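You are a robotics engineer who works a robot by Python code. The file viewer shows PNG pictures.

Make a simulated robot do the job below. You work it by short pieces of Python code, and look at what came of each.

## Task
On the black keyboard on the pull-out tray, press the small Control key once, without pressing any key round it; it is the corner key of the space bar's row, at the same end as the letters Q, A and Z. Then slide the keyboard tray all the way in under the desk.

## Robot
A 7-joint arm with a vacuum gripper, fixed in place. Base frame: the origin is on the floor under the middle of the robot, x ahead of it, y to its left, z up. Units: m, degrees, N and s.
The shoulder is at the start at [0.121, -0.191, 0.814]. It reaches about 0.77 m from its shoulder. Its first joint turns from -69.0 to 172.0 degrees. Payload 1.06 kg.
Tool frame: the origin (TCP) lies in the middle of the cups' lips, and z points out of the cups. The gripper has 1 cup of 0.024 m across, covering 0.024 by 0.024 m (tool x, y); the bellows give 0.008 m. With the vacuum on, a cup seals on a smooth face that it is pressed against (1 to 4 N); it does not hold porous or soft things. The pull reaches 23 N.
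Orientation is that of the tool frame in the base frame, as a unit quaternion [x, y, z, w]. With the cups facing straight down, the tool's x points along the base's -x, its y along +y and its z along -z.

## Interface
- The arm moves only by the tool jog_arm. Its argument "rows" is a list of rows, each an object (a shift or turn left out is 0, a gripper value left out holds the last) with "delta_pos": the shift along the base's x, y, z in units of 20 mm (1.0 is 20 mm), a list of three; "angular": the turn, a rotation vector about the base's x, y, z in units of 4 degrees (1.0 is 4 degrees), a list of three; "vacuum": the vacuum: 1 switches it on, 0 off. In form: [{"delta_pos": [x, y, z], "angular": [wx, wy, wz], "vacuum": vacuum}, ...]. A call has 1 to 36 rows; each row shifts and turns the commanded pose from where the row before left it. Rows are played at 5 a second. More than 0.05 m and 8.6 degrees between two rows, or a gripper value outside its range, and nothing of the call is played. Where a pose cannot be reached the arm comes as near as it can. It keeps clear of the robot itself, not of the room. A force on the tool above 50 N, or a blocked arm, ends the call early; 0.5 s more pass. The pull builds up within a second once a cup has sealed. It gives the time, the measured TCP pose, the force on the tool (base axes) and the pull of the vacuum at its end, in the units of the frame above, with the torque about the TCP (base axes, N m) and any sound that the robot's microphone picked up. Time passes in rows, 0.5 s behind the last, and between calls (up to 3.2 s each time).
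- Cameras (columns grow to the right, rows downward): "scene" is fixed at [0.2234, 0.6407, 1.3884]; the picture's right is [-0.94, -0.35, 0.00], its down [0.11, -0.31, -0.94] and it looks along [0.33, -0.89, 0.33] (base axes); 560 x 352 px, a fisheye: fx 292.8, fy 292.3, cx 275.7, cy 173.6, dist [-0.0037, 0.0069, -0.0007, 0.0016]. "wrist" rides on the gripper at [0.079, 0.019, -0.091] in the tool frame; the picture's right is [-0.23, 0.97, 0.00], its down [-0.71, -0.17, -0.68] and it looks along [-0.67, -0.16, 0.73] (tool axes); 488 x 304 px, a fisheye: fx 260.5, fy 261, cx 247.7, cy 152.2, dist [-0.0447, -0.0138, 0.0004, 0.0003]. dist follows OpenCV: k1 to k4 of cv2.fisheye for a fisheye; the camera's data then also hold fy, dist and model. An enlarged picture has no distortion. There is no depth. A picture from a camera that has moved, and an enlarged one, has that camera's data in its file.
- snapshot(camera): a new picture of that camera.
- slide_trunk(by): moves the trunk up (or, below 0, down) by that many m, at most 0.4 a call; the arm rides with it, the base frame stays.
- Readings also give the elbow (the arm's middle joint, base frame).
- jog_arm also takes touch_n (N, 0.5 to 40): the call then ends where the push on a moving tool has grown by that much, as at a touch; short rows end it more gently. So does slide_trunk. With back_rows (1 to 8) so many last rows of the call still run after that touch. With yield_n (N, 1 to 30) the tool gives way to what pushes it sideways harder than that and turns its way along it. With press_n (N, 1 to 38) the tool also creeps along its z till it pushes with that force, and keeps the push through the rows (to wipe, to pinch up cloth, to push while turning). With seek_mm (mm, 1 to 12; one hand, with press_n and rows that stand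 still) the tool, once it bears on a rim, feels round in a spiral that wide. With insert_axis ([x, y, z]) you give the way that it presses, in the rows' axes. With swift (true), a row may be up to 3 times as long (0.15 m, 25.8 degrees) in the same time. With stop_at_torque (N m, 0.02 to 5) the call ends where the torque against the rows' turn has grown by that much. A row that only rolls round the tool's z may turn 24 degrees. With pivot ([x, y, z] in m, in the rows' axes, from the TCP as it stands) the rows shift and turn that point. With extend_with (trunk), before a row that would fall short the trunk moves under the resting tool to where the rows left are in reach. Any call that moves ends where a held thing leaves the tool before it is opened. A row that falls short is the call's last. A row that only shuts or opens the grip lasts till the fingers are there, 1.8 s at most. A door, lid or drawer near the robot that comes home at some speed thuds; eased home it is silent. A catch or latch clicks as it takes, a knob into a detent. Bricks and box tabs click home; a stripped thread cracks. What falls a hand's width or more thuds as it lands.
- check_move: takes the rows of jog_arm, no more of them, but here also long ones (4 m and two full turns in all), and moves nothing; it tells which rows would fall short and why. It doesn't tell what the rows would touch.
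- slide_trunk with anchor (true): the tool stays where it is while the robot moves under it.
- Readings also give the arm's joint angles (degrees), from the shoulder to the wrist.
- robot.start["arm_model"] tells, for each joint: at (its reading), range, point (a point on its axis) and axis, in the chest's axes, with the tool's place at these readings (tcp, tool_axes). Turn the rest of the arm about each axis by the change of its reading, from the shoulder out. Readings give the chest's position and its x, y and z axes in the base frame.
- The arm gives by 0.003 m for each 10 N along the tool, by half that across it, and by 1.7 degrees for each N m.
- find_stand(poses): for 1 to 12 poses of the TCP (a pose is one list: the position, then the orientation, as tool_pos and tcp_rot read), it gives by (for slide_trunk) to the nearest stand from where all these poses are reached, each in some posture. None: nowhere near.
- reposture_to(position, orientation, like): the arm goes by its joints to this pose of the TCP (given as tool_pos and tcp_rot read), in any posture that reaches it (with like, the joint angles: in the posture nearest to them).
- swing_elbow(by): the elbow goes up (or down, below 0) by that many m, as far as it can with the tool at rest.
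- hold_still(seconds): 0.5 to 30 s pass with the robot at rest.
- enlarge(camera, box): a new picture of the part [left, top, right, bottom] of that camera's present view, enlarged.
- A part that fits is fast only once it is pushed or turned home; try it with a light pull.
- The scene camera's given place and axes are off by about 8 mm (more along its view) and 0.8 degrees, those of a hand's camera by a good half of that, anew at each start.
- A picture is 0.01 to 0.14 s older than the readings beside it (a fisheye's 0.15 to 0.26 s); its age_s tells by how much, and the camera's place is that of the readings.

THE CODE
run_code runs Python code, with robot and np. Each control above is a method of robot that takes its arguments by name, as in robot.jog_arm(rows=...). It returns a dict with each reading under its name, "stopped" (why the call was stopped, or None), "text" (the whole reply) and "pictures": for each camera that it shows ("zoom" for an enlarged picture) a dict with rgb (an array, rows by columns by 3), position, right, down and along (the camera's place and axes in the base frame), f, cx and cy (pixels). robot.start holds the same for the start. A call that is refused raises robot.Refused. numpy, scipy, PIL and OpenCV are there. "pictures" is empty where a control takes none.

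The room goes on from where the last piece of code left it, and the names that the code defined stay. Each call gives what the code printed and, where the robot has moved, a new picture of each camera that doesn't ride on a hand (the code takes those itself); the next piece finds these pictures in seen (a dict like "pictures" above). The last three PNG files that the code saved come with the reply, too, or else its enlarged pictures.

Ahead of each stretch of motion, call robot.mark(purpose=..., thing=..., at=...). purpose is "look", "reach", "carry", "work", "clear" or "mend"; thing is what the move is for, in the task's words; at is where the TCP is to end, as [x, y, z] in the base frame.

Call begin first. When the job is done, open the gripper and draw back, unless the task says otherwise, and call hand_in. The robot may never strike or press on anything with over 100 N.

Request:
begin()

```text
The code runs in /workdir/runs/start0.
t: 0.0
tool_pos: [0.2371, -0.3179, 0.9493]
tcp_rot: [0.001, 1.0, 0.0, 0.0]
ft_force: [0.2, -1.0, 0.8]
moment: [0.03, 0.0, 0.01]
pull: 0.0
joint angles: [83.6, 134.6, -2.8, 107.0, -39.7, 115.2, -168.7]
elbow: [0.0099, -0.4053, 0.9956]
trunk travel left (down, up): [-0.113, 0.38]
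chest position: [0.1069, 0.0003, 0.8277]
chest axes: [[0.7208, -0.0002, -0.6932], [0.0002, 1.0, 0.0], [0.6932, -0.0001, 0.7208]]
at 0 s; pictures: scene
```

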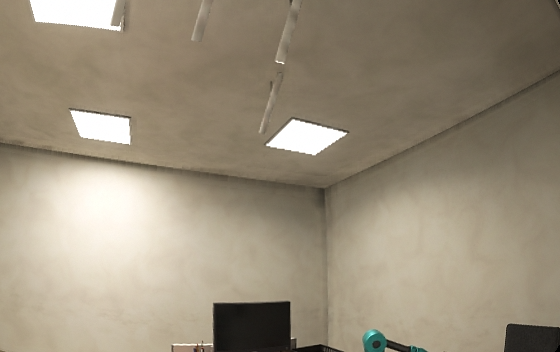

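```python
from PIL import Image
import json
s=robot.start
print({k:v for k,v in s.items() if k not in('pictures','text')})
for c,p in s['pictures'].items():
    print(c,{k:v for k,v in p.items() if k!='rgb'})
r=robot.snapshot(camera='wrist')
p=r['pictures']['wrist']
print({k:v for k,v in p.items() if k!='rgb'})
Image.fromarray(p['rgb']).resize((976,608),Image.LANCZOS).save('w0.png')
z=robot.enlarge(camera='scene',box=[150,260,450,352])
Image.fromarray(z['pictures']['zoom']['rgb']).save('z0.png')
print(z['text'])
```

```text
{'stopped': None, 't': 0.0, 'tool_pos': [0.2371, -0.3179, 0.9493], 'tcp_rot': [0.001, 1.0, 0.0, 0.0], 'ft_force': [0.2, -1.0, 0.8], 'moment': [0.03, 0.0, 0.01], 'pull': 0.0, 'joint angles': [83.6, 134.6, -2.8, 107.0, -39.7, 115.2, -168.7], 'elbow': [0.0099, -0.4053, 0.9956], 'trunk travel left (down, up)': [-0.113, 0.38], 'chest position': [0.1069, 0.0003, 0.8277], 'chest axes': [[0.7208, -0.0002, -0.6932], [0.0002, 1.0, 0.0], [0.6932, -0.0001, 0.7208]], 'arm_model': {'at': [83.58, 134.61, -2.77, 107.02, -39.72, 115.16, -168.73], 'range': [[-66.0, 170.0], [-23.0, 147.0], [-147.0, 147.0], [2.0, 144.0], [-164.0, 164.0], [-115.0, 115.0], [-172.0, 172.0]], 'point': [[0.02, -0.1244, 0.0], [0.02, -0.1914, 0.0], [-0.0431, -0.2558, 0.0071], [-0.1863, -0.4071, 0.0521], [-0.1736, -0.4113, 0.1447], [-0.1169, -0.3197, 0.3114], [-0.0787, -0.3197, 0.2718]], 'axis': [[0.0, -1.0, 0.0], [-0.1118, 0.0, -0.9937], [-0.6979, -0.7119, 0.0785], [-0.7012, 0.7015, 0.1275], [0.3437, 0.1759, 0.9225], [-0.1401, 0.9809, -0.1348], [0.6943, 0.0003, -0.7197]], 'slides': [False, False, False, False, False, False, False], 'tcp': [0.0102, -0.3197, 0.1797], 'tool_axes': [[-0.7197, 0.001, -0.6943], [0.0005, 1.0, 0.0009], [0.6943, 0.0003, -0.7197]]}}
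scene {'position': array([0.2234, 0.6407, 1.3884]), 'right': array([-0.9375, -0.3481,  0.    ]), 'down': array([ 0.1145, -0.3085, -0.9443]), 'along': array([ 0.3287, -0.8853,  0.329 ]), 'f': 292.8, 'cx': 275.7, 'cy': 173.6, 'fy': 292.3, 'dist': array([-0.0037,  0.0069, -0.0007,  0.0016]), 'model': 'fisheye', 'age_s': 0.252}
wrist {'position': array([ 0.1586, -0.3002,  1.0409]), 'right': array([2.369e-01, 9.716e-01, 8.000e-04]), 'down': array([ 0.7072, -0.173 ,  0.6856]), 'along': array([ 0.6661, -0.1618, -0.728 ]), 'f': 260.5, 'cx': 247.7, 'cy': 152.2, 'fy': 261.0, 'dist': array([-0.0447, -0.0138,  0.0004,  0.0003]), 'model': 'fisheye', 'age_s': 0.167}
{'position': array([ 0.1586, -0.3002,  1.0409]), 'right': array([2.369e-01, 9.716e-01, 8.000e-04]), 'down': array([ 0.7072, -0.173 ,  0.6856]), 'along': array([ 0.6661, -0.1618, -0.728 ]), 'f': 260.5, 'cx': 247.7, 'cy': 152.2, 'fy': 261.0, 'dist': array([-0.0447, -0.0138,  0.0004,  0.0003]), 'model': 'fisheye', 'age_s': 0.167}
1.44 times; it has an f, cx and cy of its own
at 0 s; pictures: w0.png, z0.png
```

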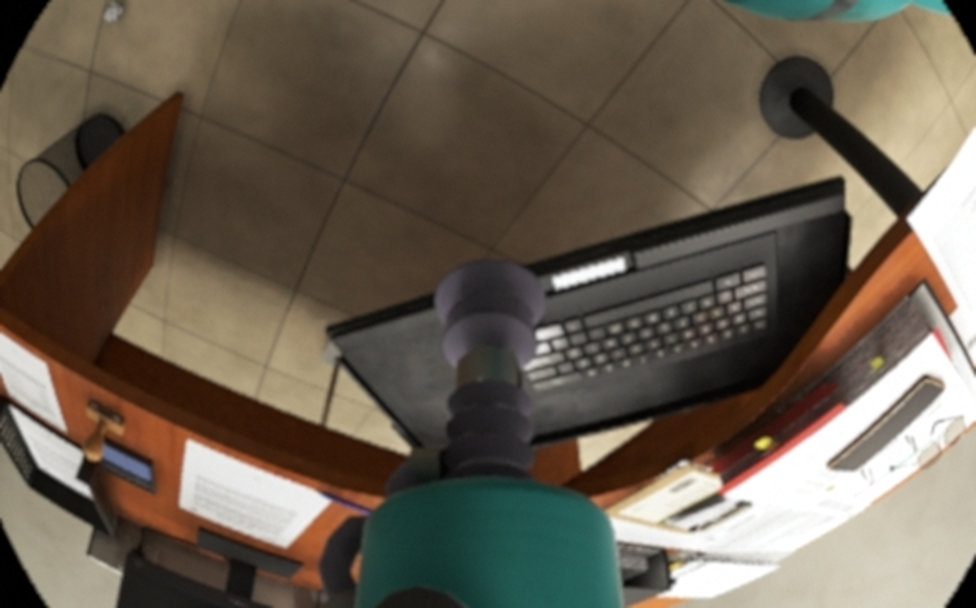

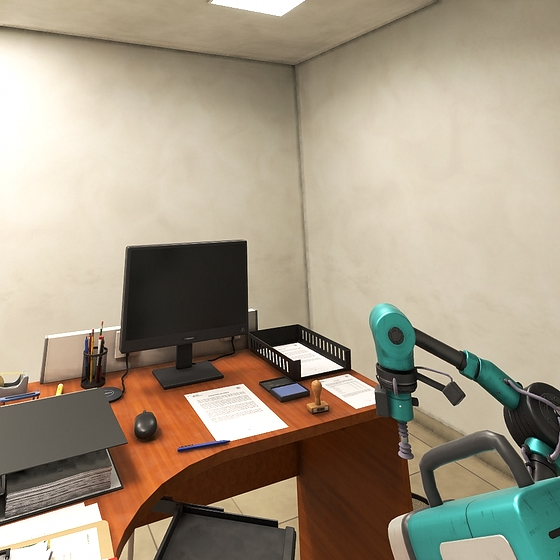

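```python
W0=p
def zoom(cam,box,name,rot=False):
    z=robot.enlarge(camera=cam,box=box)
    q=z['pictures']['zoom']
    im=Image.fromarray(q['rgb'])
    if rot: im=im.rotate(180)
    im.save(name)
    print(name,z['text'],q['rgb'].shape,{k:(np.round(v,4).tolist() if isinstance(v,np.ndarray) else v) for k,v in q.items() if k!='rgb'})
    return q
Z0=z['pictures']['zoom']
A1=zoom('wrist',[150,40,440,280],'a1.png')
A2=zoom('wrist',[260,90,400,210],'a2.png')
A3=zoom('wrist',[330,110,400,180],'a3.png')
```

```text
a1.png 1.20 times; it has an f, cx and cy of its own (488, 488, 3) {'position': [0.1586, -0.3002, 1.0409], 'right': [0.2369, 0.9716, 0.0008], 'down': [0.7072, -0.173, 0.6856], 'along': [0.6661, -0.1618, -0.728], 'f': 312.2, 'cx': 138.0, 'cy': 225.5, 'age_s': 0.167}
a2.png 2.89 times; it has an f, cx and cy of its own (488, 488, 3) {'position': [0.1586, -0.3002, 1.0409], 'right': [0.2369, 0.9716, 0.0008], 'down': [0.7072, -0.173, 0.6856], 'along': [0.6661, -0.1618, -0.728], 'f': 751.7, 'cx': -35.7, 'cy': 251.8, 'age_s': 0.167}
a3.png 5.24 times; it has an f, cx and cy of its own (488, 488, 3) {'position': [0.1586, -0.3002, 1.0409], 'right': [0.2369, 0.9716, 0.0008], 'down': [0.7072, -0.173, 0.6856], 'along': [0.6661, -0.1618, -0.728], 'f': 1366.0, 'cx': -449.1, 'cy': 288.4, 'age_s': 0.167}
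at 0 s; pictures: a1.png, a2.png, a3.png
```

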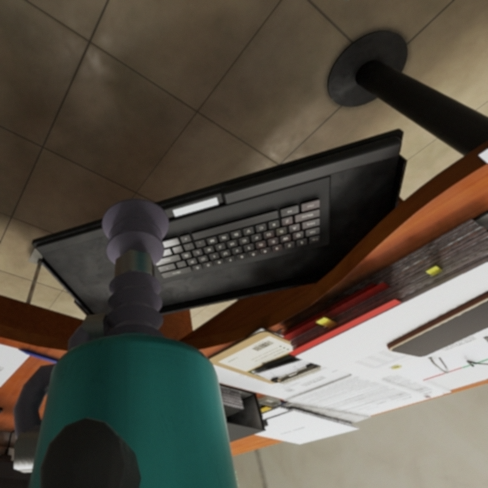

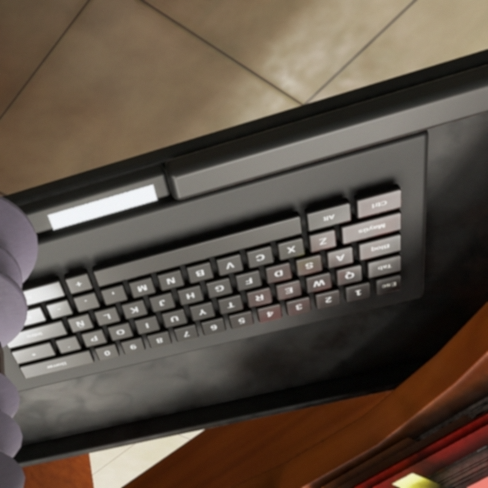

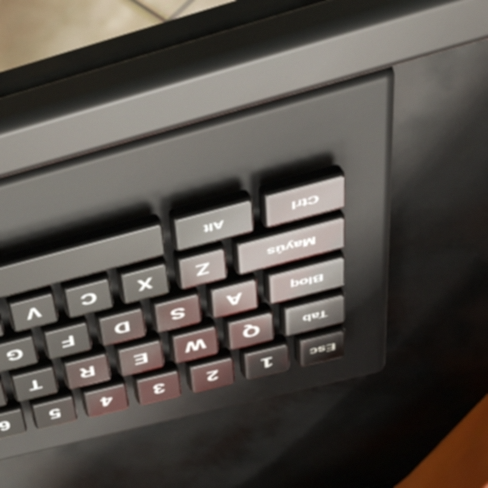

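```python
import cv2
from scipy.spatial.transform import Rotation as R
def ray(q,u,v):
    if q.get('model')=='fisheye':
        K=np.array([[q['f'],0,q['cx']],[0,q['fy'],q['cy']],[0,0,1.]])
        x,y=cv2.fisheye.undistortPoints(np.array([[[u,v]]],float),K,np.array(q['dist'],float))[0,0]
    else:
        x,y=(u-q['cx'])/q['f'],(v-q['cy'])/q['f']
    d=x*np.array(q['right'])+y*np.array(q['down'])+np.array(q['along'])
    return np.array(q['position']),d/np.linalg.norm(d)
def onz(q,u,v,z):
    o,d=ray(q,u,v); return o+d*(z-o[2])/d[2]
def tri(*rs):
    A=np.zeros((3,3));b=np.zeros(3)
    for o,d in rs:
        M=np.eye(3)-np.outer(d,d);A+=M;b+=M@o
    x=np.linalg.solve(A,b)
    return x,[float(np.linalg.norm(np.cross(x-o,d))) for o,d in rs]
def proj(q,P):
    P=np.atleast_2d(P)-np.array(q['position'])
    c=np.stack([P@np.array(q['right']),P@np.array(q['down']),P@np.array(q['along'])],-1)
    if q.get('model')=='fisheye':
        r=np.hypot(c[...,0],c[...,1]);th=np.arctan2(r,c[...,2]);k=q['dist']
        td=th*(1+k[0]*th**2+k[1]*th**4+k[2]*th**6+k[3]*th**8)
        return np.stack([q['cx']+q['f']*td*c[...,0]/r,q['cy']+q['fy']*td*c[...,1]/r],-1)
    return np.stack([q['cx']+q['f']*c[...,0]/c[...,2],q['cy']+q['f']*c[...,1]/c[...,2]],-1)
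np.set_printoptions(precision=4,suppress=True)
print(tri(ray(A1,33,241),ray(Z0,294,529)))
for zz in (0.6,0.65,0.7,0.75):
    Q=onz(A2,349,276,zz);P=onz(A2,94,340,zz)
    print(zz,'ctrl',onz(A3,304,203,zz),'pitch',np.linalg.norm(Q-P)/9,'dir',(Q-P)/np.linalg.norm(Q-P),'corners',onz(A1,33,241,zz),onz(A1,401,130,zz))
def ortho(q,z,x0,x1,y0,y1,res):
    xs=np.arange(x1,x0,-res);ys=np.arange(y1,y0,-res)
    X,Y=np.meshgrid(xs,ys,indexing='ij')
    uv=proj(q,np.stack([X,Y,np.full_like(X,z)],-1)).astype(np.float32)
    return cv2.remap(q['rgb'],uv[...,0],uv[...,1],cv2.INTER_CUBIC)
Image.fromarray(ortho(W0,0.68,0.1,1.0,-0.7,0.4,0.00125)).save('o.png')
```

```text
(array([ 0.5033, -0.5742,  0.6691]), [0.0093581746996532, 0.009358174699653153])
0.6 ctrl [ 0.5892 -0.0801  0.6   ] pitch 0.02425619994610535 dir [-0.1452  0.9894 -0.    ] corners [ 0.5533 -0.6159  0.6   ] [0.4641 0.0337 0.6   ]
0.65 ctrl [ 0.5404 -0.105   0.65  ] pitch 0.02150544014273663 dir [-0.1452  0.9894  0.    ] corners [ 0.5086 -0.5801  0.65  ] [ 0.4295 -0.0042  0.65  ]
0.7 ctrl [ 0.4916 -0.13    0.7   ] pitch 0.01875468033936791 dir [-0.1452  0.9894  0.    ] corners [ 0.4638 -0.5443  0.7   ] [ 0.3948 -0.042   0.7   ]
0.75 ctrl [ 0.4427 -0.155   0.75  ] pitch 0.016003920535999194 dir [-0.1452  0.9894  0.    ] corners [ 0.419  -0.5085  0.75  ] [ 0.3602 -0.0799  0.75  ]
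at 0 s; pictures: o.png
```

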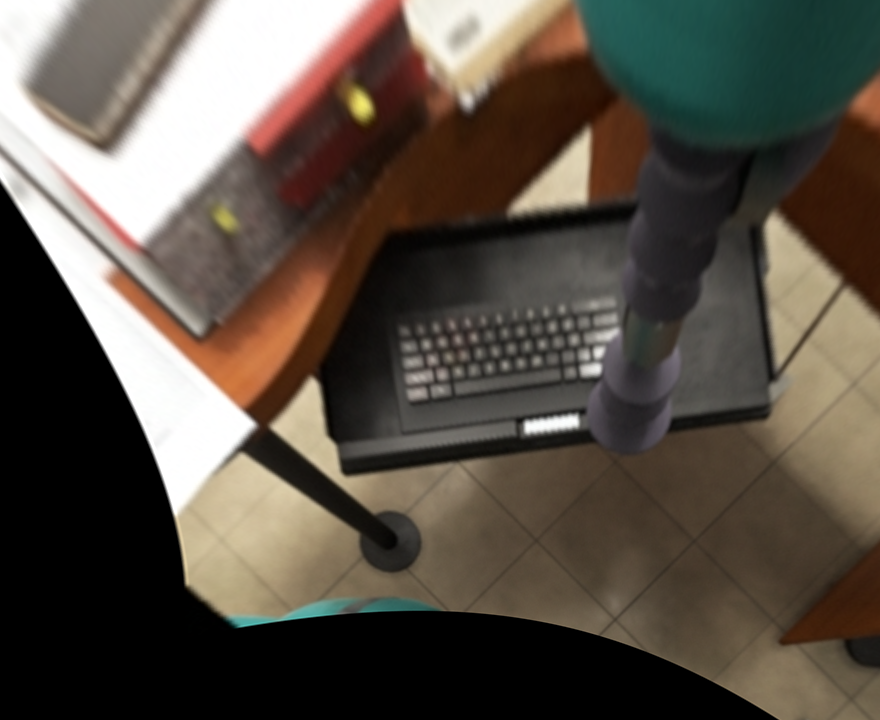

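```python
print('paper corner',tri(ray(W0,187/2,440/2),ray(Z0,288,427)))
print('paper corner2',tri(ray(W0,180/2,510/2),ray(Z0,243,384)))
print('paper corner3',tri(ray(W0,285/2,546/2),ray(Z0,184,395)))
im=ortho(W0,0.77,0.1,1.0,-0.8,0.3,0.00125)
for x in np.arange(0.2,1.0,0.1):
    r_=int((1.0-x)/0.00125);cv2.line(im,(0,r_),(880,r_),(0,255,0),1);cv2.putText(im,'%.1f'%x,(2,r_-2),0,0.4,(0,255,0))
for y in np.arange(-0.7,0.3,0.1):
    c_=int((0.3-y)/0.00125);cv2.line(im,(c_,0),(c_,720),(0,255,0),1);cv2.putText(im,'%.1f'%y,(c_+2,712),0,0.4,(0,255,0))
Image.fromarray(im).save('o.png')
A4=zoom('wrist',[150,130,250,230],'a4.png')
A5=zoom('wrist',[370,70,450,150],'a5.png')
def rows_to(p0,p1,rv=(0,0,0),n=None,step=0.025,astep=6,ease=True):
    d=np.array(p1,float)-np.array(p0,float);rv=np.array(rv,float)
    if n is None: n=int(max(2,np.ceil(max(np.linalg.norm(d)/step,np.linalg.norm(rv)/astep)*(1.5 if ease else 1))))
    t=np.linspace(0,1,n+1); s=3*t**2-2*t**3 if ease else t
    return [{'delta_pos':(d*k/0.02).tolist(),'angular':(rv*k/4).tolist()} for k in np.diff(s)]
p0=np.array(s['tool_pos'])
print(robot.check_move(rows=rows_to(p0,[0.43,-0.19,0.82])+rows_to([0.43,-0.19,0.82],[0.49,-0.125,0.74])+rows_to([0.49,-0.125,0.74],[0.49,-0.125,0.67]))['text'])
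```

```text
paper corner (array([ 0.571 , -0.8215,  0.7485]), [0.0026532302371172233, 0.00265323023711714])
paper corner2 (array([ 0.7735, -1.0318,  0.7576]), [0.0011564660708445538, 0.001156466070844256])
paper corner3 (array([ 0.932 , -0.8926,  0.7512]), [0.002276957308521731, 0.0022769573085215135])
a4.png 4.45 times; it has an f, cx and cy of its own (488, 488, 3) {'position': [0.1586, -0.3002, 1.0409], 'right': [0.2369, 0.9716, 0.0008], 'down': [0.7072, -0.173, 0.6856], 'along': [0.6661, -0.1618, -0.728], 'f': 1159.3, 'cx': 477.4, 'cy': 106.3, 'age_s': 0.167}
a5.png 3.15 times; it has an f, cx and cy of its own (488, 488, 3) {'position': [0.1586, -0.3002, 1.0409], 'right': [0.2369, 0.9716, 0.0008], 'down': [0.7072, -0.173, 0.6856], 'along': [0.6661, -0.1618, -0.728], 'f': 819.4, 'cx': -421.2, 'cy': 431.7, 'age_s': 0.167}
every row is in reach
at 0 s; pictures: scene, o.png, a4.png, a5.png
```

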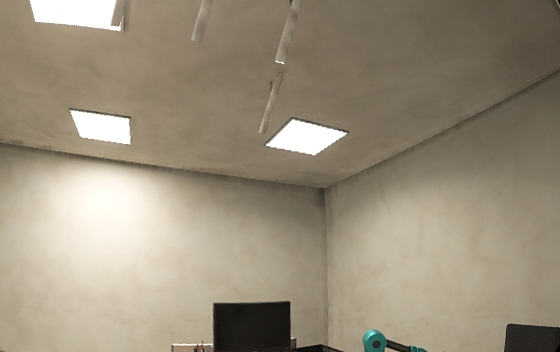

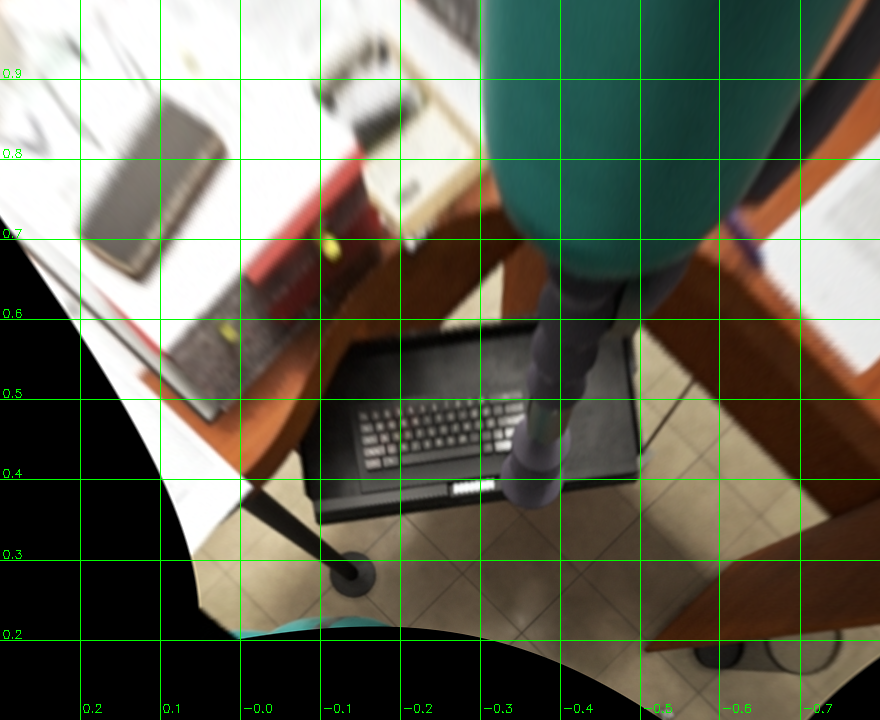

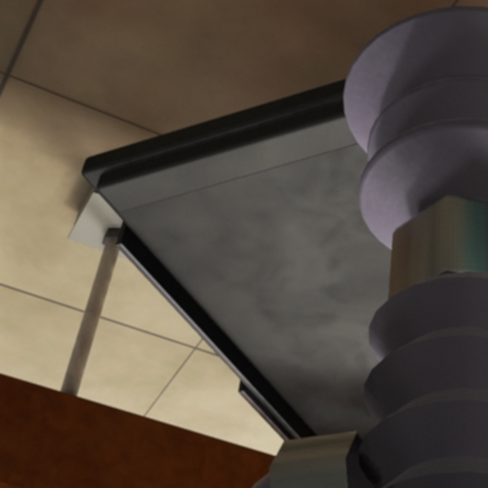

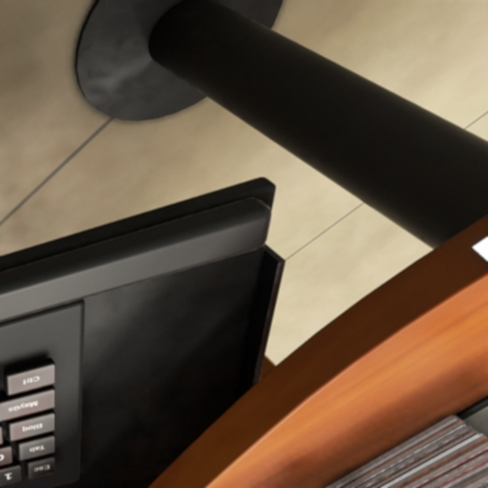

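```python
robot.mark(purpose='reach',thing='Control key',at=[0.45,-0.165,0.80])
r=robot.jog_arm(rows=rows_to(p0,[0.45,-0.165,0.80],step=0.03))
print(r['text'])
W1=robot.snapshot(camera='wrist')['pictures']['wrist']
Image.fromarray(W1['rgb']).resize((976,608),Image.LANCZOS).save('w1.png')
print(proj(W1,[[0.52,-0.115,0.67]]))
```

```text
t: 3.5
tool_pos: [0.4516, -0.1672, 0.8016]
tcp_rot: [0.001, 1.0, 0.0, 0.0]
ft_force: [-0.2, 0.1, 0.8]
moment: [0.02, -0.02, 0.01]
pull: 0.1
joint angles: [11.2, 138.1, 44.3, 102.7, -51.9, 82.4, -138.6]
elbow: [0.2663, -0.3788, 1.0021]
joints allow a turn about the tool's z of: [320.0, -40.0]
trunk travel left (down, up): [-0.113, 0.38]
chest position: [0.1068, 0.0003, 0.8281]
chest axes: [[0.721, 0.0, -0.6929], [0.0, 1.0, -0.0001], [0.6929, 0.0, 0.721]]
[[312.654   99.2372]]
at 4 s; pictures: scene, w1.png
```

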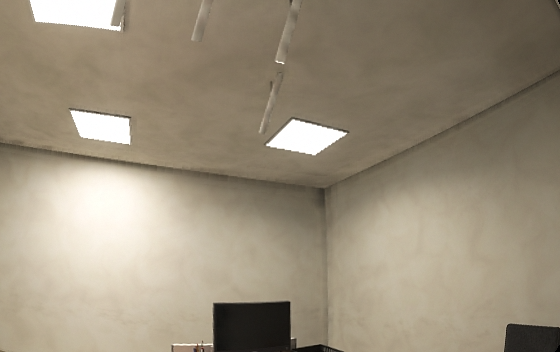

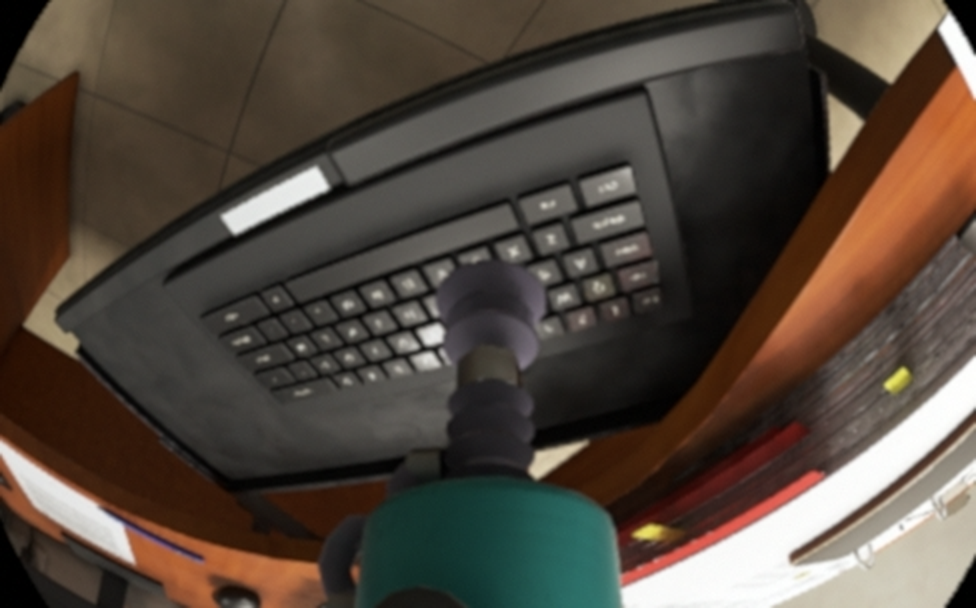

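```python
B1=zoom('wrist',[250,65,345,160],'b1.png')
B2=zoom('wrist',[80,50,200,170],'b2.png')
B3=zoom('wrist',[80,200,200,304],'b3.png')
```

```text
b1.png 4.62 times; it has an f, cx and cy of its own (488, 488, 3) {'position': [0.3729, -0.1468, 0.8922], 'right': [0.2363, 0.9716, -0.0019], 'down': [0.7074, -0.1707, 0.6859], 'along': [0.6662, -0.1634, -0.7277], 'f': 1203.3, 'cx': -11.1, 'cy': 447.6, 'age_s': 0.186}
b2.png 2.85 times; it has an f, cx and cy of its own (488, 488, 3) {'position': [0.3729, -0.1468, 0.8922], 'right': [0.2363, 0.9716, -0.0019], 'down': [0.7074, -0.1707, 0.6859], 'along': [0.6662, -0.1634, -0.7277], 'f': 743.2, 'cx': 625.9, 'cy': 403.8, 'age_s': 0.186}
b3.png 2.45 times; it has an f, cx and cy of its own (488, 488, 3) {'position': [0.3729, -0.1468, 0.8922], 'right': [0.2363, 0.9716, -0.0019], 'down': [0.7074, -0.1707, 0.6859], 'along': [0.6662, -0.1634, -0.7277], 'f': 637.5, 'cx': 607.6, 'cy': -90.7, 'age_s': 0.186}
at 4 s; pictures: b1.png, b2.png, b3.png
```

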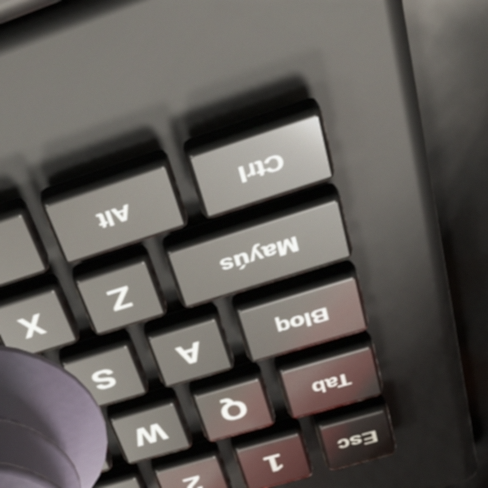

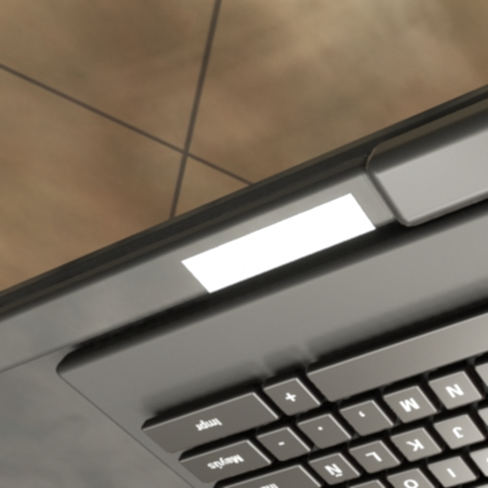

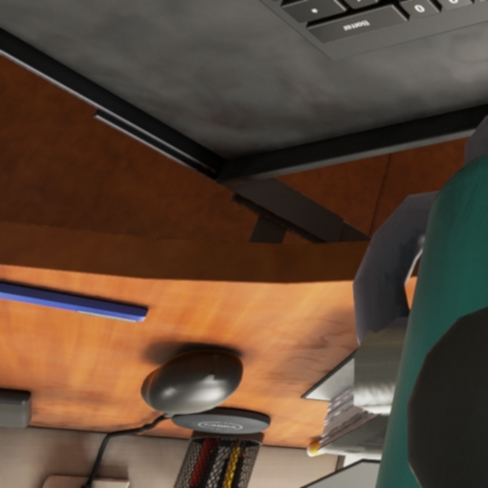

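```python
m={'ctrl':((304,203),(261,169)),'alt':((212,226),(113,216)),'Z':((203,269),(120,299)),'A':((234,299),(189,352)),'Q':((251,331),(233,409)),'W':((196,345),(152,433)),'S':((177,314),(104,379)),'X':((145,284),(32,327)),'1':((266,363),(273,463))}
for k,(a,b) in m.items(): print(k,tri(ray(A3,*a),ray(B1,*b)))
for a,b in [((47,215),(182,261)),((153,185),(351,193)),((157,201),(375,228)),((54,229),(210,292))]:
    print('label',tri(ray(A2,*a),ray(B2,*b)))
print('kb corner',tri(ray(A3,392,68),ray(W1,648/2,86/2)))
print('tray FL',tri(ray(A5,271,180),ray(W1,803/2,0)))
print('tray FR',tri(ray(A4,84,160),ray(W1,56/2,311/2)))
B4=zoom('wrist',[340,0,440,100],'b4.png')
B5=zoom('wrist',[10,120,90,200],'b5.png')
B6=zoom('wrist',[260,120,440,300],'b6.png')
```

```text
ctrl (array([ 0.4993, -0.1255,  0.6915]), [0.0006066263243881138, 0.0006066263243880679])
alt (array([ 0.5032, -0.1542,  0.6909]), [0.0004899519113075646, 0.0004899519113074873])
Z (array([ 0.5224, -0.156 ,  0.6918]), [0.00032286192094844595, 0.000322861920948585])
A (array([ 0.54  , -0.144 ,  0.6916]), [0.000535062556933289, 0.000535062556933394])
Q (array([ 0.5586, -0.1365,  0.6914]), [0.0004688873079451294, 0.0004688873079451572])
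W (array([ 0.5621, -0.1551,  0.6909]), [0.00045694488706461364, 0.0004569448870647686])
S (array([ 0.5436, -0.1629,  0.691 ]), [0.000498663132669255, 0.0004986631326692084])
X (array([ 0.5254, -0.175 ,  0.6915]), [0.0002784493630309985, 0.0002784493630310347])
1 (array([ 0.5782, -0.1291,  0.6908]), [0.0005078514980368905, 0.0005078514980370058])
label (array([ 0.469, -0.322,  0.681]), [0.00033045822088622527, 0.0003304582208862309])
label (array([ 0.4598, -0.2556,  0.6817]), [0.0005546154235333036, 0.0005546154235333775])
label (array([ 0.4727, -0.254 ,  0.6818]), [0.0007131647305457036, 0.0007131647305457532])
label (array([ 0.4814, -0.3197,  0.6817]), [3.38672509046703e-05, 3.386725090463318e-05])
kb corner (array([ 0.4562, -0.101 ,  0.6827]), [0.001019313527446258, 0.001019313527446483])
tray FL (array([ 0.424 , -0.0064,  0.6575]), [0.0022702210360576636, 0.002270221036057636])
tray FR (array([ 0.4955, -0.5715,  0.665 ]), [0.0023845148803550388, 0.0023845148803549768])
b4.png 2.23 times; it has an f, cx and cy of its own (488, 488, 3) {'position': [0.3729, -0.1468, 0.8922], 'right': [0.2363, 0.9716, -0.0019], 'down': [0.7074, -0.1707, 0.6859], 'along': [0.6662, -0.1634, -0.7277], 'f': 581.9, 'cx': -220.4, 'cy': 585.9, 'age_s': 0.186}
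b5.png 2.43 times; it has an f, cx and cy of its own (488, 488, 3) {'position': [0.3729, -0.1468, 0.8922], 'right': [0.2363, 0.9716, -0.0019], 'down': [0.7074, -0.1707, 0.6859], 'along': [0.6662, -0.1634, -0.7277], 'f': 633.6, 'cx': 937.5, 'cy': 212.0, 'age_s': 0.186}
b6.png 1.63 times; it has an f, cx and cy of its own (488, 488, 3) {'position': [0.3729, -0.1468, 0.8922], 'right': [0.2363, 0.9716, -0.0019], 'down': [0.7074, -0.1707, 0.6859], 'along': [0.6662, -0.1634, -0.7277], 'f': 424.6, 'cx': -20.5, 'cy': 83.0, 'age_s': 0.186}
at 4 s; pictures: b4.png, b5.png, b6.png
```

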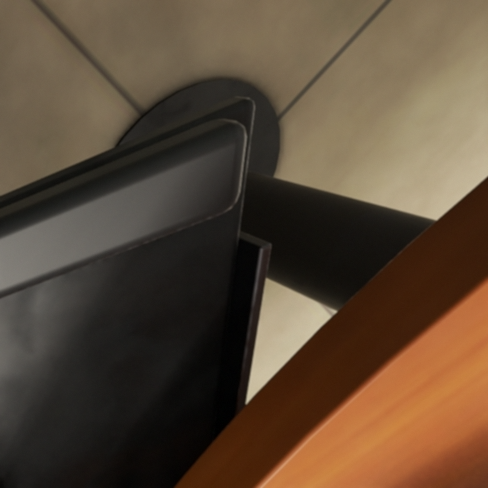

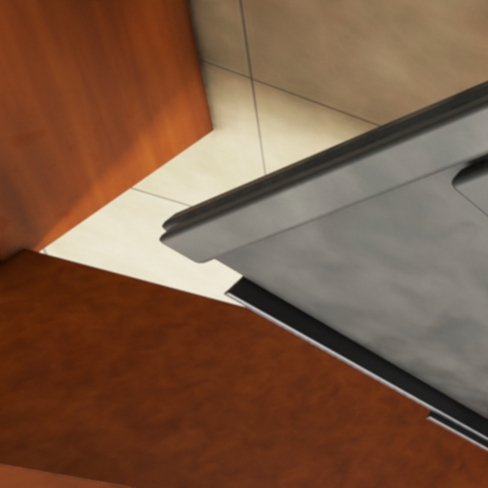

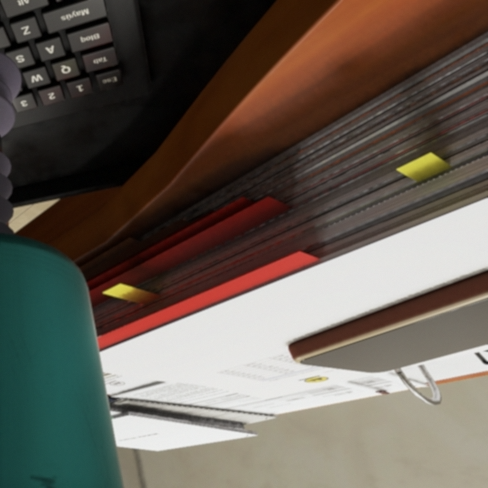

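```python
C=zoom('wrist',[200,115,290,205],'c.png')
tp=np.array(r['tool_pos'])
im=cv2.resize(C['rgb'],None,fx=2,fy=2,interpolation=cv2.INTER_CUBIC)
th=np.linspace(0,2*np.pi,90)
for u,v in proj(C,tp+0.012*np.stack([np.cos(th),np.sin(th),0*th],-1)): cv2.circle(im,(int(round(2*u+.5)),int(round(2*v+.5))),1,(0,255,0),-1)
for u,v in proj(C,tp+np.outer(np.arange(0,0.06,0.005),[0,0,1])): cv2.circle(im,(int(round(2*u+.5)),int(round(2*v+.5))),2,(255,0,0),-1)
Image.fromarray(im).save('c.png')
for uv in [(189,155),(319,114),(332,176),(208,218)]: print('ctrl corner',onz(B1,*uv,0.6913))
for uv in [(168,252),(338,198),(169,164),(186,224)]: print('nb corner',onz(B1,*uv,0.6913))
for uv in [(487,263),(380,370),(262,487)]: print('desk edge',onz(B4,*uv,0.75))
for uv in [(335,0),(260,85),(200,150),(120,235)]: print('desk edge',onz(B6,*uv,0.75))
print('tab',tri(ray(A1,433,271),ray(B6,423,168)),tri(ray(A1,326,322),ray(B6,128,293)))
print('red',tri(ray(A1,400,302),ray(B6,318,261)))
Image.fromarray(ortho(W1,0.68,0.35,0.85,-0.65,0.05,0.0008)).save('o.png')
```

```text
c.png 5.28 times; it has an f, cx and cy of its own (488, 488, 3) {'position': [0.3729, -0.1468, 0.8922], 'right': [0.2363, 0.9716, -0.0019], 'down': [0.7074, -0.1707, 0.6859], 'along': [0.6662, -0.1634, -0.7277], 'f': 1374.2, 'cx': 258.8, 'cy': 200.7, 'age_s': 0.186}
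ctrl corner [ 0.4927 -0.1379  0.6913]
ctrl corner [ 0.4899 -0.1139  0.6913]
ctrl corner [ 0.5035 -0.1122  0.6913]
ctrl corner [ 0.5072 -0.136   0.6913]
nb corner [ 0.5132 -0.1447  0.6913]
nb corner [ 0.5086 -0.1113  0.6913]
nb corner [ 0.4937 -0.1418  0.6913]
nb corner [ 0.5076 -0.1403  0.6913]
desk edge [ 0.4447 -0.0044  0.75  ]
desk edge [ 0.4665 -0.0164  0.75  ]
desk edge [ 0.4976 -0.034   0.75  ]
desk edge [ 0.4924 -0.0342  0.75  ]
desk edge [ 0.5347 -0.0532  0.75  ]
desk edge [ 0.5793 -0.0748  0.75  ]
desk edge [ 0.6667 -0.1182  0.75  ]
tab (array([ 0.5424, -0.0166,  0.7977]), [0.0009510610323254066, 0.0009510610323253043]) (array([ 0.6494, -0.1236,  0.7944]), [0.00015777078897826442, 0.00015777078897829828])
red (array([ 0.5915, -0.0448,  0.808 ]), [0.0006005488608124253, 0.0006005488608124176])
at 4 s; pictures: c.png, o.png
```

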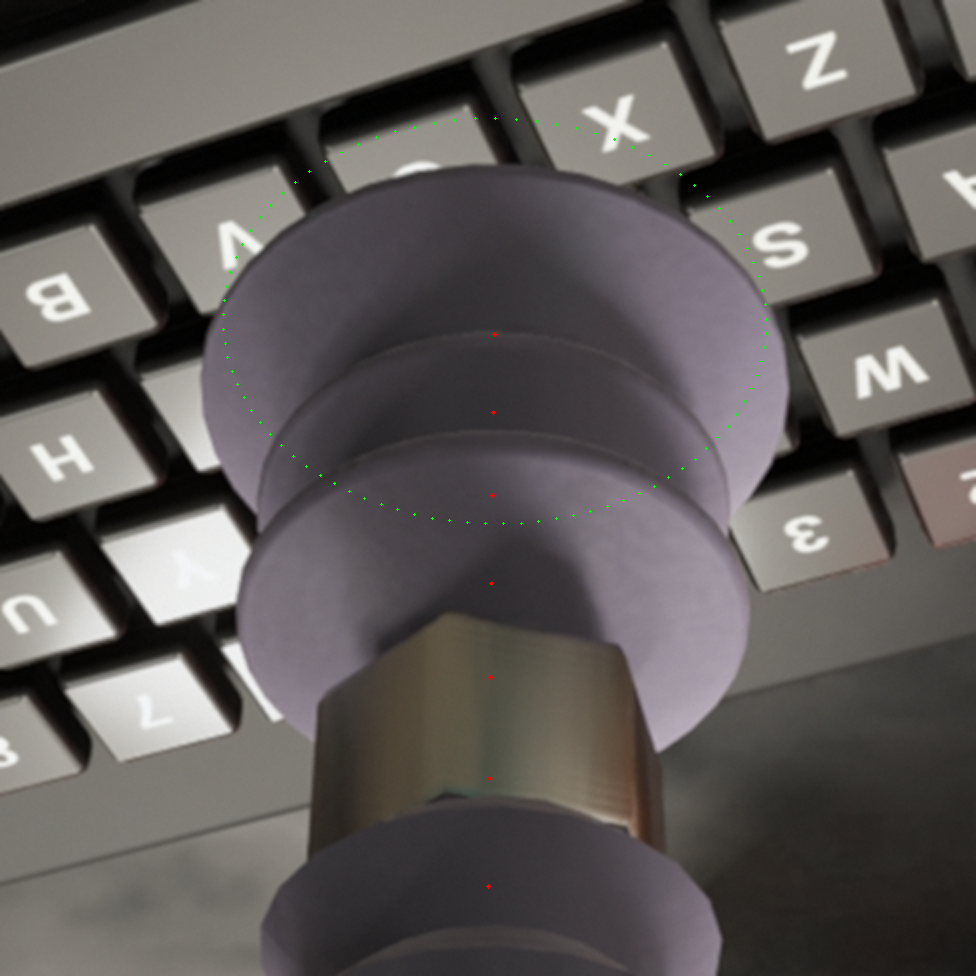

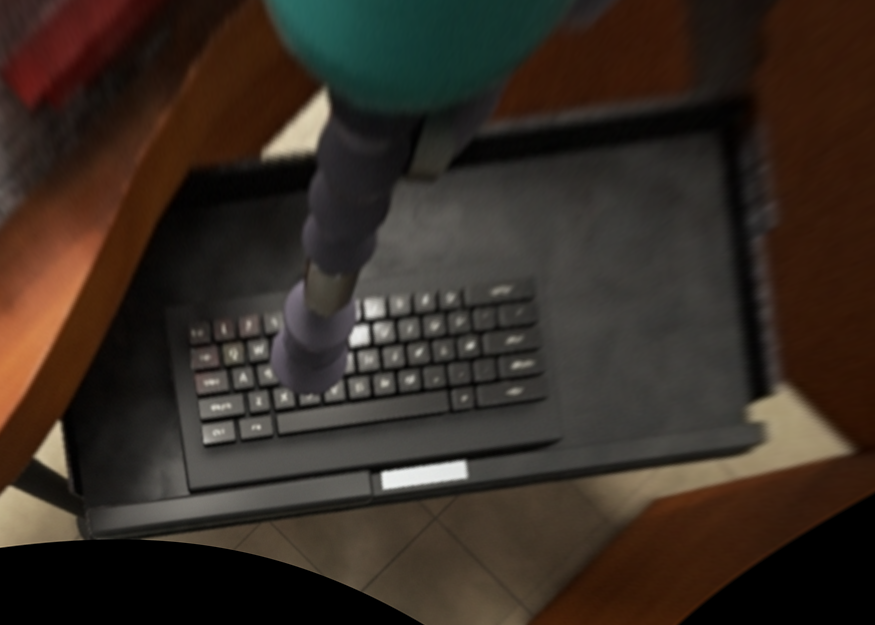

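```python
U=np.array([0.9894,0.1452,0]);V=np.array([-0.1452,0.9894,0]);Zv=np.array([0,0,1.])
Rdown=R.from_quat([0,1,0,0])
def rot(yaw,tilt=0):
    return R.from_rotvec(-V*np.radians(tilt))*R.from_euler('z',yaw,degrees=True)*Rdown
def rv(Ra,Rb): return np.degrees((Rb*Ra.inv()).as_rotvec())
def long(pa,pb,Ra,Rb): return [{'delta_pos':((np.array(pb)-pa)/0.02).tolist(),'angular':(rv(Ra,Rb)/4).tolist()}]
hov=np.array([0.490,-0.123,0.715])
for yaw in (-25,8,25):
  for tilt in (60,75,90):
    Ra=rot(yaw);Rb=rot(yaw,tilt)
    mid=np.array([0.42,-0.25,0.74]);pre=np.array([0.43,-0.32,0.668]);end=pre+U*0.36
    rows=long(tp,hov,Rdown,Ra)+long(hov,mid,Ra,rot(yaw,tilt*0.6))+long(mid,pre,rot(yaw,tilt*0.6),Rb)+long(pre,end,Rb,Rb)
    print(yaw,tilt,robot.check_move(rows=rows)['text'])
```

```text
-25 60 every row is in reach
-25 75 every row is in reach
-25 90 would fall short: row 2, 3, 4 (row 2: joint 4 at its end (1 is at the shoulder); short by 0.009 m and 3.0 degrees; another posture of the arm reaches the last pose; with extend_with the robot looks for a place from which the rows are in reach)
8 60 every row is in reach
8 75 every row is in reach
8 90 would fall short: row 2, 3, 4 (row 2: joint 4 at its end (1 is at the shoulder); short by 0.009 m and 3.0 degrees; another posture of the arm reaches the last pose; with extend_with the robot looks for a place from which the rows are in reach)
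25 60 would fall short: row 4 (row 4: joint 7 at its end (1 is at the shoulder); short by 0.03 m and 0.0 degrees; another posture of the arm reaches the last pose; with extend_with the robot looks for a place from which the rows are in reach)
25 75 every row is in reach
25 90 would fall short: row 2, 3, 4 (row 2: joint 4 at its end (1 is at the shoulder); short by 0.008 m and 3.0 degrees; another posture of the arm reaches the last pose; with extend_with the robot looks for a place from which the rows are in reach)
at 4 s; pictures: scene
```

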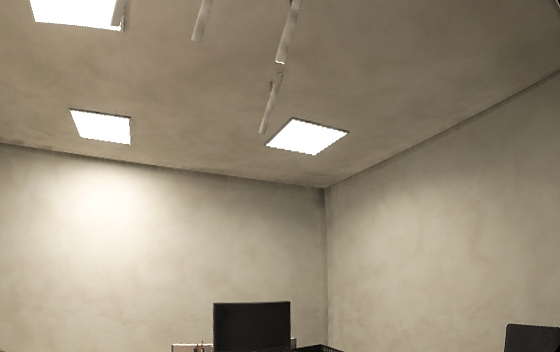

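```python
cmd=np.array([0.45,-0.165,0.80]);hov=np.array([0.490,-0.123,0.716])
robot.mark(purpose='reach',thing='Control key',at=hov.tolist())
r1=r
r=robot.jog_arm(rows=rows_to(cmd,hov,rv=[0,0,21],n=7));cmd=hov.copy()
print(r['text']);r2=r
W2=robot.snapshot(camera='wrist')['pictures']['wrist']
Image.fromarray(W2['rgb']).resize((976,608),Image.LANCZOS).save('w2.png')
D1=zoom('wrist',[170,85,300,215],'d1.png')
```

```text
t: 5.4
tool_pos: [0.4911, -0.1252, 0.7171]
tcp_rot: [-0.183, 0.983, -0.001, 0.0]
ft_force: [-0.4, 0.7, -0.4]
moment: [-0.05, 0.01, -0.02]
pull: 0.0
joint angles: [-13.8, 141.7, 60.8, 97.5, -66.1, 79.9, -150.4]
elbow: [0.3432, -0.3592, 0.9365]
joints allow a turn about the tool's z of: [320.0, -20.0]
trunk travel left (down, up): [-0.113, 0.38]
chest position: [0.1054, 0.0004, 0.8274]
chest axes: [[0.7214, 0.0, -0.6925], [0.0, 1.0, 0.0], [0.6925, 0.0, 0.7214]]
d1.png 3.54 times; it has an f, cx and cy of its own (488, 488, 3) {'position': [0.4106, -0.1346, 0.8072], 'right': [-0.1291, 0.9917, -0.0019], 'down': [0.7226, 0.0955, 0.6846], 'along': [0.6791, 0.087, -0.7289], 'f': 922.1, 'cx': 293.7, 'cy': 252.4, 'age_s': 0.197}
at 5 s; pictures: scene, w2.png, d1.png
```

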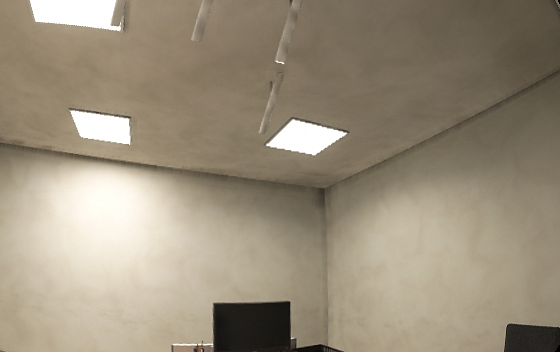

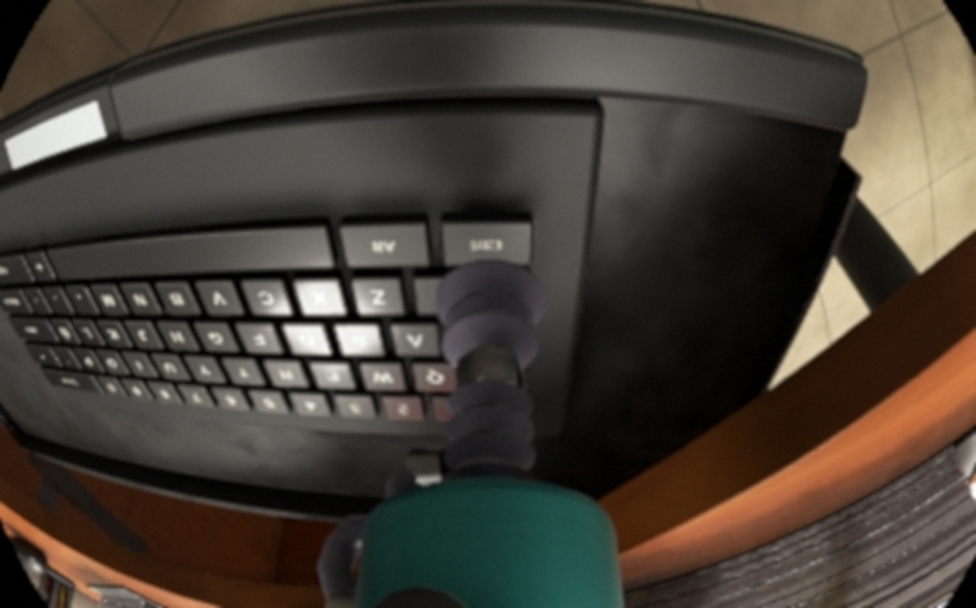

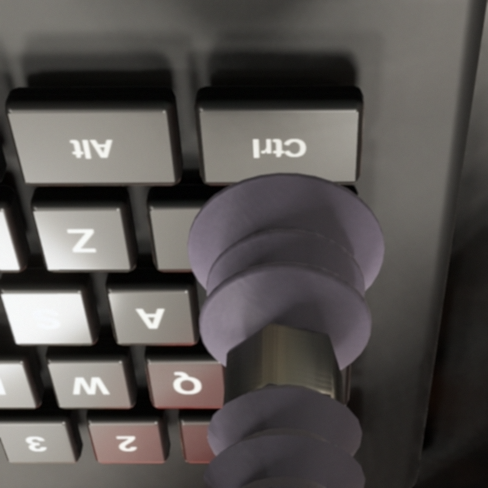

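```python
m3={'ctrl':(279,148),'alt':(91,149),'Z':(82,241),'A':(151,319),'Q':(186,383),'W':(89,385),'1':None,'S':None,'X':None}
for k,(a,b) in m.items():
    if m3[k]: print(k,tri(ray(A3,*a),ray(B1,*b),ray(D1,*m3[k])),tri(ray(B1,*b),ray(D1,*m3[k])),onz(D1,*m3[k],0.6913))
for uv in [(199,109),(361,109),(356,181),(205,183)]: print('ctrl corner',onz(D1,*uv,0.6913))
D2=zoom('wrist',[0,20,110,130],'d2.png')
D3=zoom('wrist',[0,190,110,300],'d3.png')
D4=zoom('wrist',[340,0,450,110],'d4.png')
```

```text
ctrl (array([ 0.4981, -0.1258,  0.6918]), [0.0011517403065907084, 0.0006758865273487519, 0.0013990394103195916]) (array([ 0.5065, -0.1244,  0.6786]), [0.0006560377213304289, 0.0006560377213304165]) [ 0.4967 -0.1259  0.6913]
alt (array([ 0.5017, -0.1546,  0.6919]), [0.0008573704996496404, 0.0007973287399255225, 0.0011627555368565762]) (array([ 0.5013, -0.1544,  0.6917]), [0.0008996595334115472, 0.0008996595334115622]) [ 0.5008 -0.155   0.6913]
Z (array([ 0.5211, -0.1564,  0.6924]), [0.0007266236846609934, 0.0007024540417313091, 0.001175614190667591]) (array([ 0.5224, -0.1565,  0.6903]), [0.0008767375503986371, 0.0008767375503984342]) [ 0.5207 -0.1569  0.6913]
A (array([ 0.5393, -0.1443,  0.6918]), [0.0007941828160104053, 0.0005550652871416618, 0.0008179933420892731]) (array([ 0.5395, -0.1443,  0.691 ]), [0.0005709191164482251, 0.0005709191164481812]) [ 0.5388 -0.1448  0.6913]
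Q (array([ 0.558 , -0.1368,  0.6914]), [0.0008364612300414047, 0.000533304602812909, 0.0010277480914565292]) (array([ 0.5597, -0.1368,  0.6892]), [0.0006644457223327803, 0.0006644457223328505]) [ 0.5567 -0.1374  0.6913]
W (array([ 0.5603, -0.1557,  0.692 ]), [0.0007289724560985765, 0.0008773368018721625, 0.0011431319924615087]) (array([ 0.5599, -0.1557,  0.6919]), [0.0009508915507113416, 0.0009508915507113464]) [ 0.5599 -0.1566  0.6913]
ctrl corner [ 0.4911 -0.1387  0.6913]
ctrl corner [ 0.4879 -0.1146  0.6913]
ctrl corner [ 0.5017 -0.1129  0.6913]
ctrl corner [ 0.5052 -0.1369  0.6913]
d2.png 0.91 times; it has an f, cx and cy of its own (488, 488, 3) {'position': [0.4106, -0.1346, 0.8072], 'right': [-0.1291, 0.9917, -0.0019], 'down': [0.7226, 0.0955, 0.6846], 'along': [0.6791, 0.087, -0.7289], 'f': 238.2, 'cx': 510.7, 'cy': 510.7, 'age_s': 0.197}
d3.png 0.95 times; it has an f, cx and cy of its own (488, 488, 3) {'position': [0.4106, -0.1346, 0.8072], 'right': [-0.1291, 0.9917, -0.0019], 'down': [0.7226, 0.0955, 0.6846], 'along': [0.6791, 0.087, -0.7289], 'f': 246.5, 'cx': 528.4, 'cy': -40.8, 'age_s': 0.197}
d4.png 1.92 times; it has an f, cx and cy of its own (488, 488, 3) {'position': [0.4106, -0.1346, 0.8072], 'right': [-0.1291, 0.9917, -0.0019], 'down': [0.7226, 0.0955, 0.6846], 'along': [0.6791, 0.087, -0.7289], 'f': 500.4, 'cx': -188.6, 'cy': 540.8, 'age_s': 0.197}
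at 5 s; pictures: d2.png, d3.png, d4.png
```

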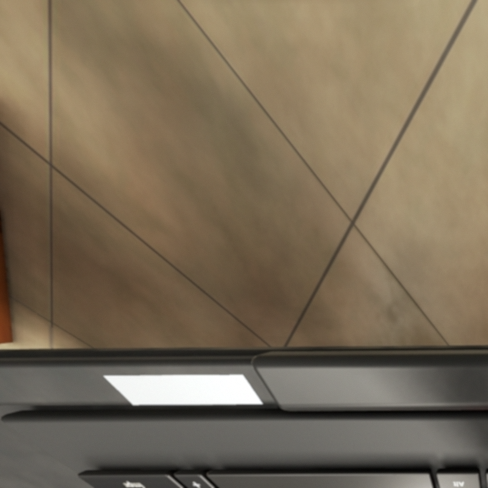

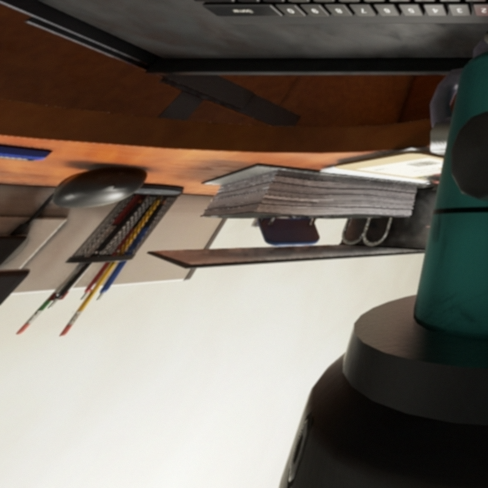

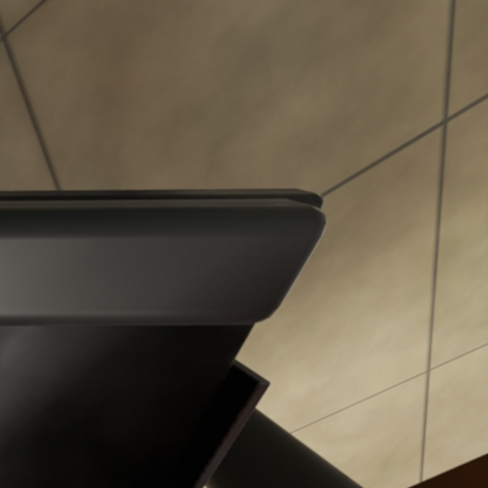

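```python
robot.mark(purpose='work',thing='Control key',at=[0.491,-0.123,0.684])
dz=[-4,-5,-5,-4,-3]+[-2]*12
rows=[{'delta_pos':[0,0,d/20],'vacuum':0} for d in dz]+[{'delta_pos':[0,0,d/20]} for d in (14,14,8)]
r=robot.jog_arm(rows=rows,touch_n=2.5,back_rows=3)
print(r['text']);print(r['stopped']);r3=r
W3=robot.snapshot(camera='wrist')['pictures']['wrist']
Image.fromarray(W3['rgb']).resize((976,608),Image.LANCZOS).save('w3.png')
E1=zoom('wrist',[170,85,300,215],'e1.png')
```

```text
t: 9.7
tool_pos: [0.4916, -0.1252, 0.7175]
tcp_rot: [-0.182, 0.983, -0.001, 0.0]
ft_force: [-0.1, 1.0, 0.8]
moment: [-0.01, 0.03, -0.01]
pull: 0.0
joint angles: [-13.1, 142.0, 59.9, 97.4, -65.5, 79.4, -150.6]
elbow: [0.3414, -0.3567, 0.9404]
joints allow a turn about the tool's z of: [320.0, -20.0]
a touch in row 14; it went on from row 18
trunk travel left (down, up): [-0.114, 0.379]
chest position: [0.1056, 0.0004, 0.8273]
chest axes: [[0.7212, 0.0, -0.6927], [0.0, 1.0, 0.0], [0.6927, 0.0, 0.7212]]
heard: click
None
e1.png 3.54 times; it has an f, cx and cy of its own (488, 488, 3) {'position': [0.4123, -0.1348, 0.8095], 'right': [-0.1274, 0.9919, -0.0025], 'down': [0.7222, 0.0945, 0.6853], 'along': [0.6799, 0.0853, -0.7284], 'f': 922.1, 'cx': 293.7, 'cy': 252.4, 'age_s': 0.18}
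at 10 s; pictures: scene, w3.png, e1.png
```

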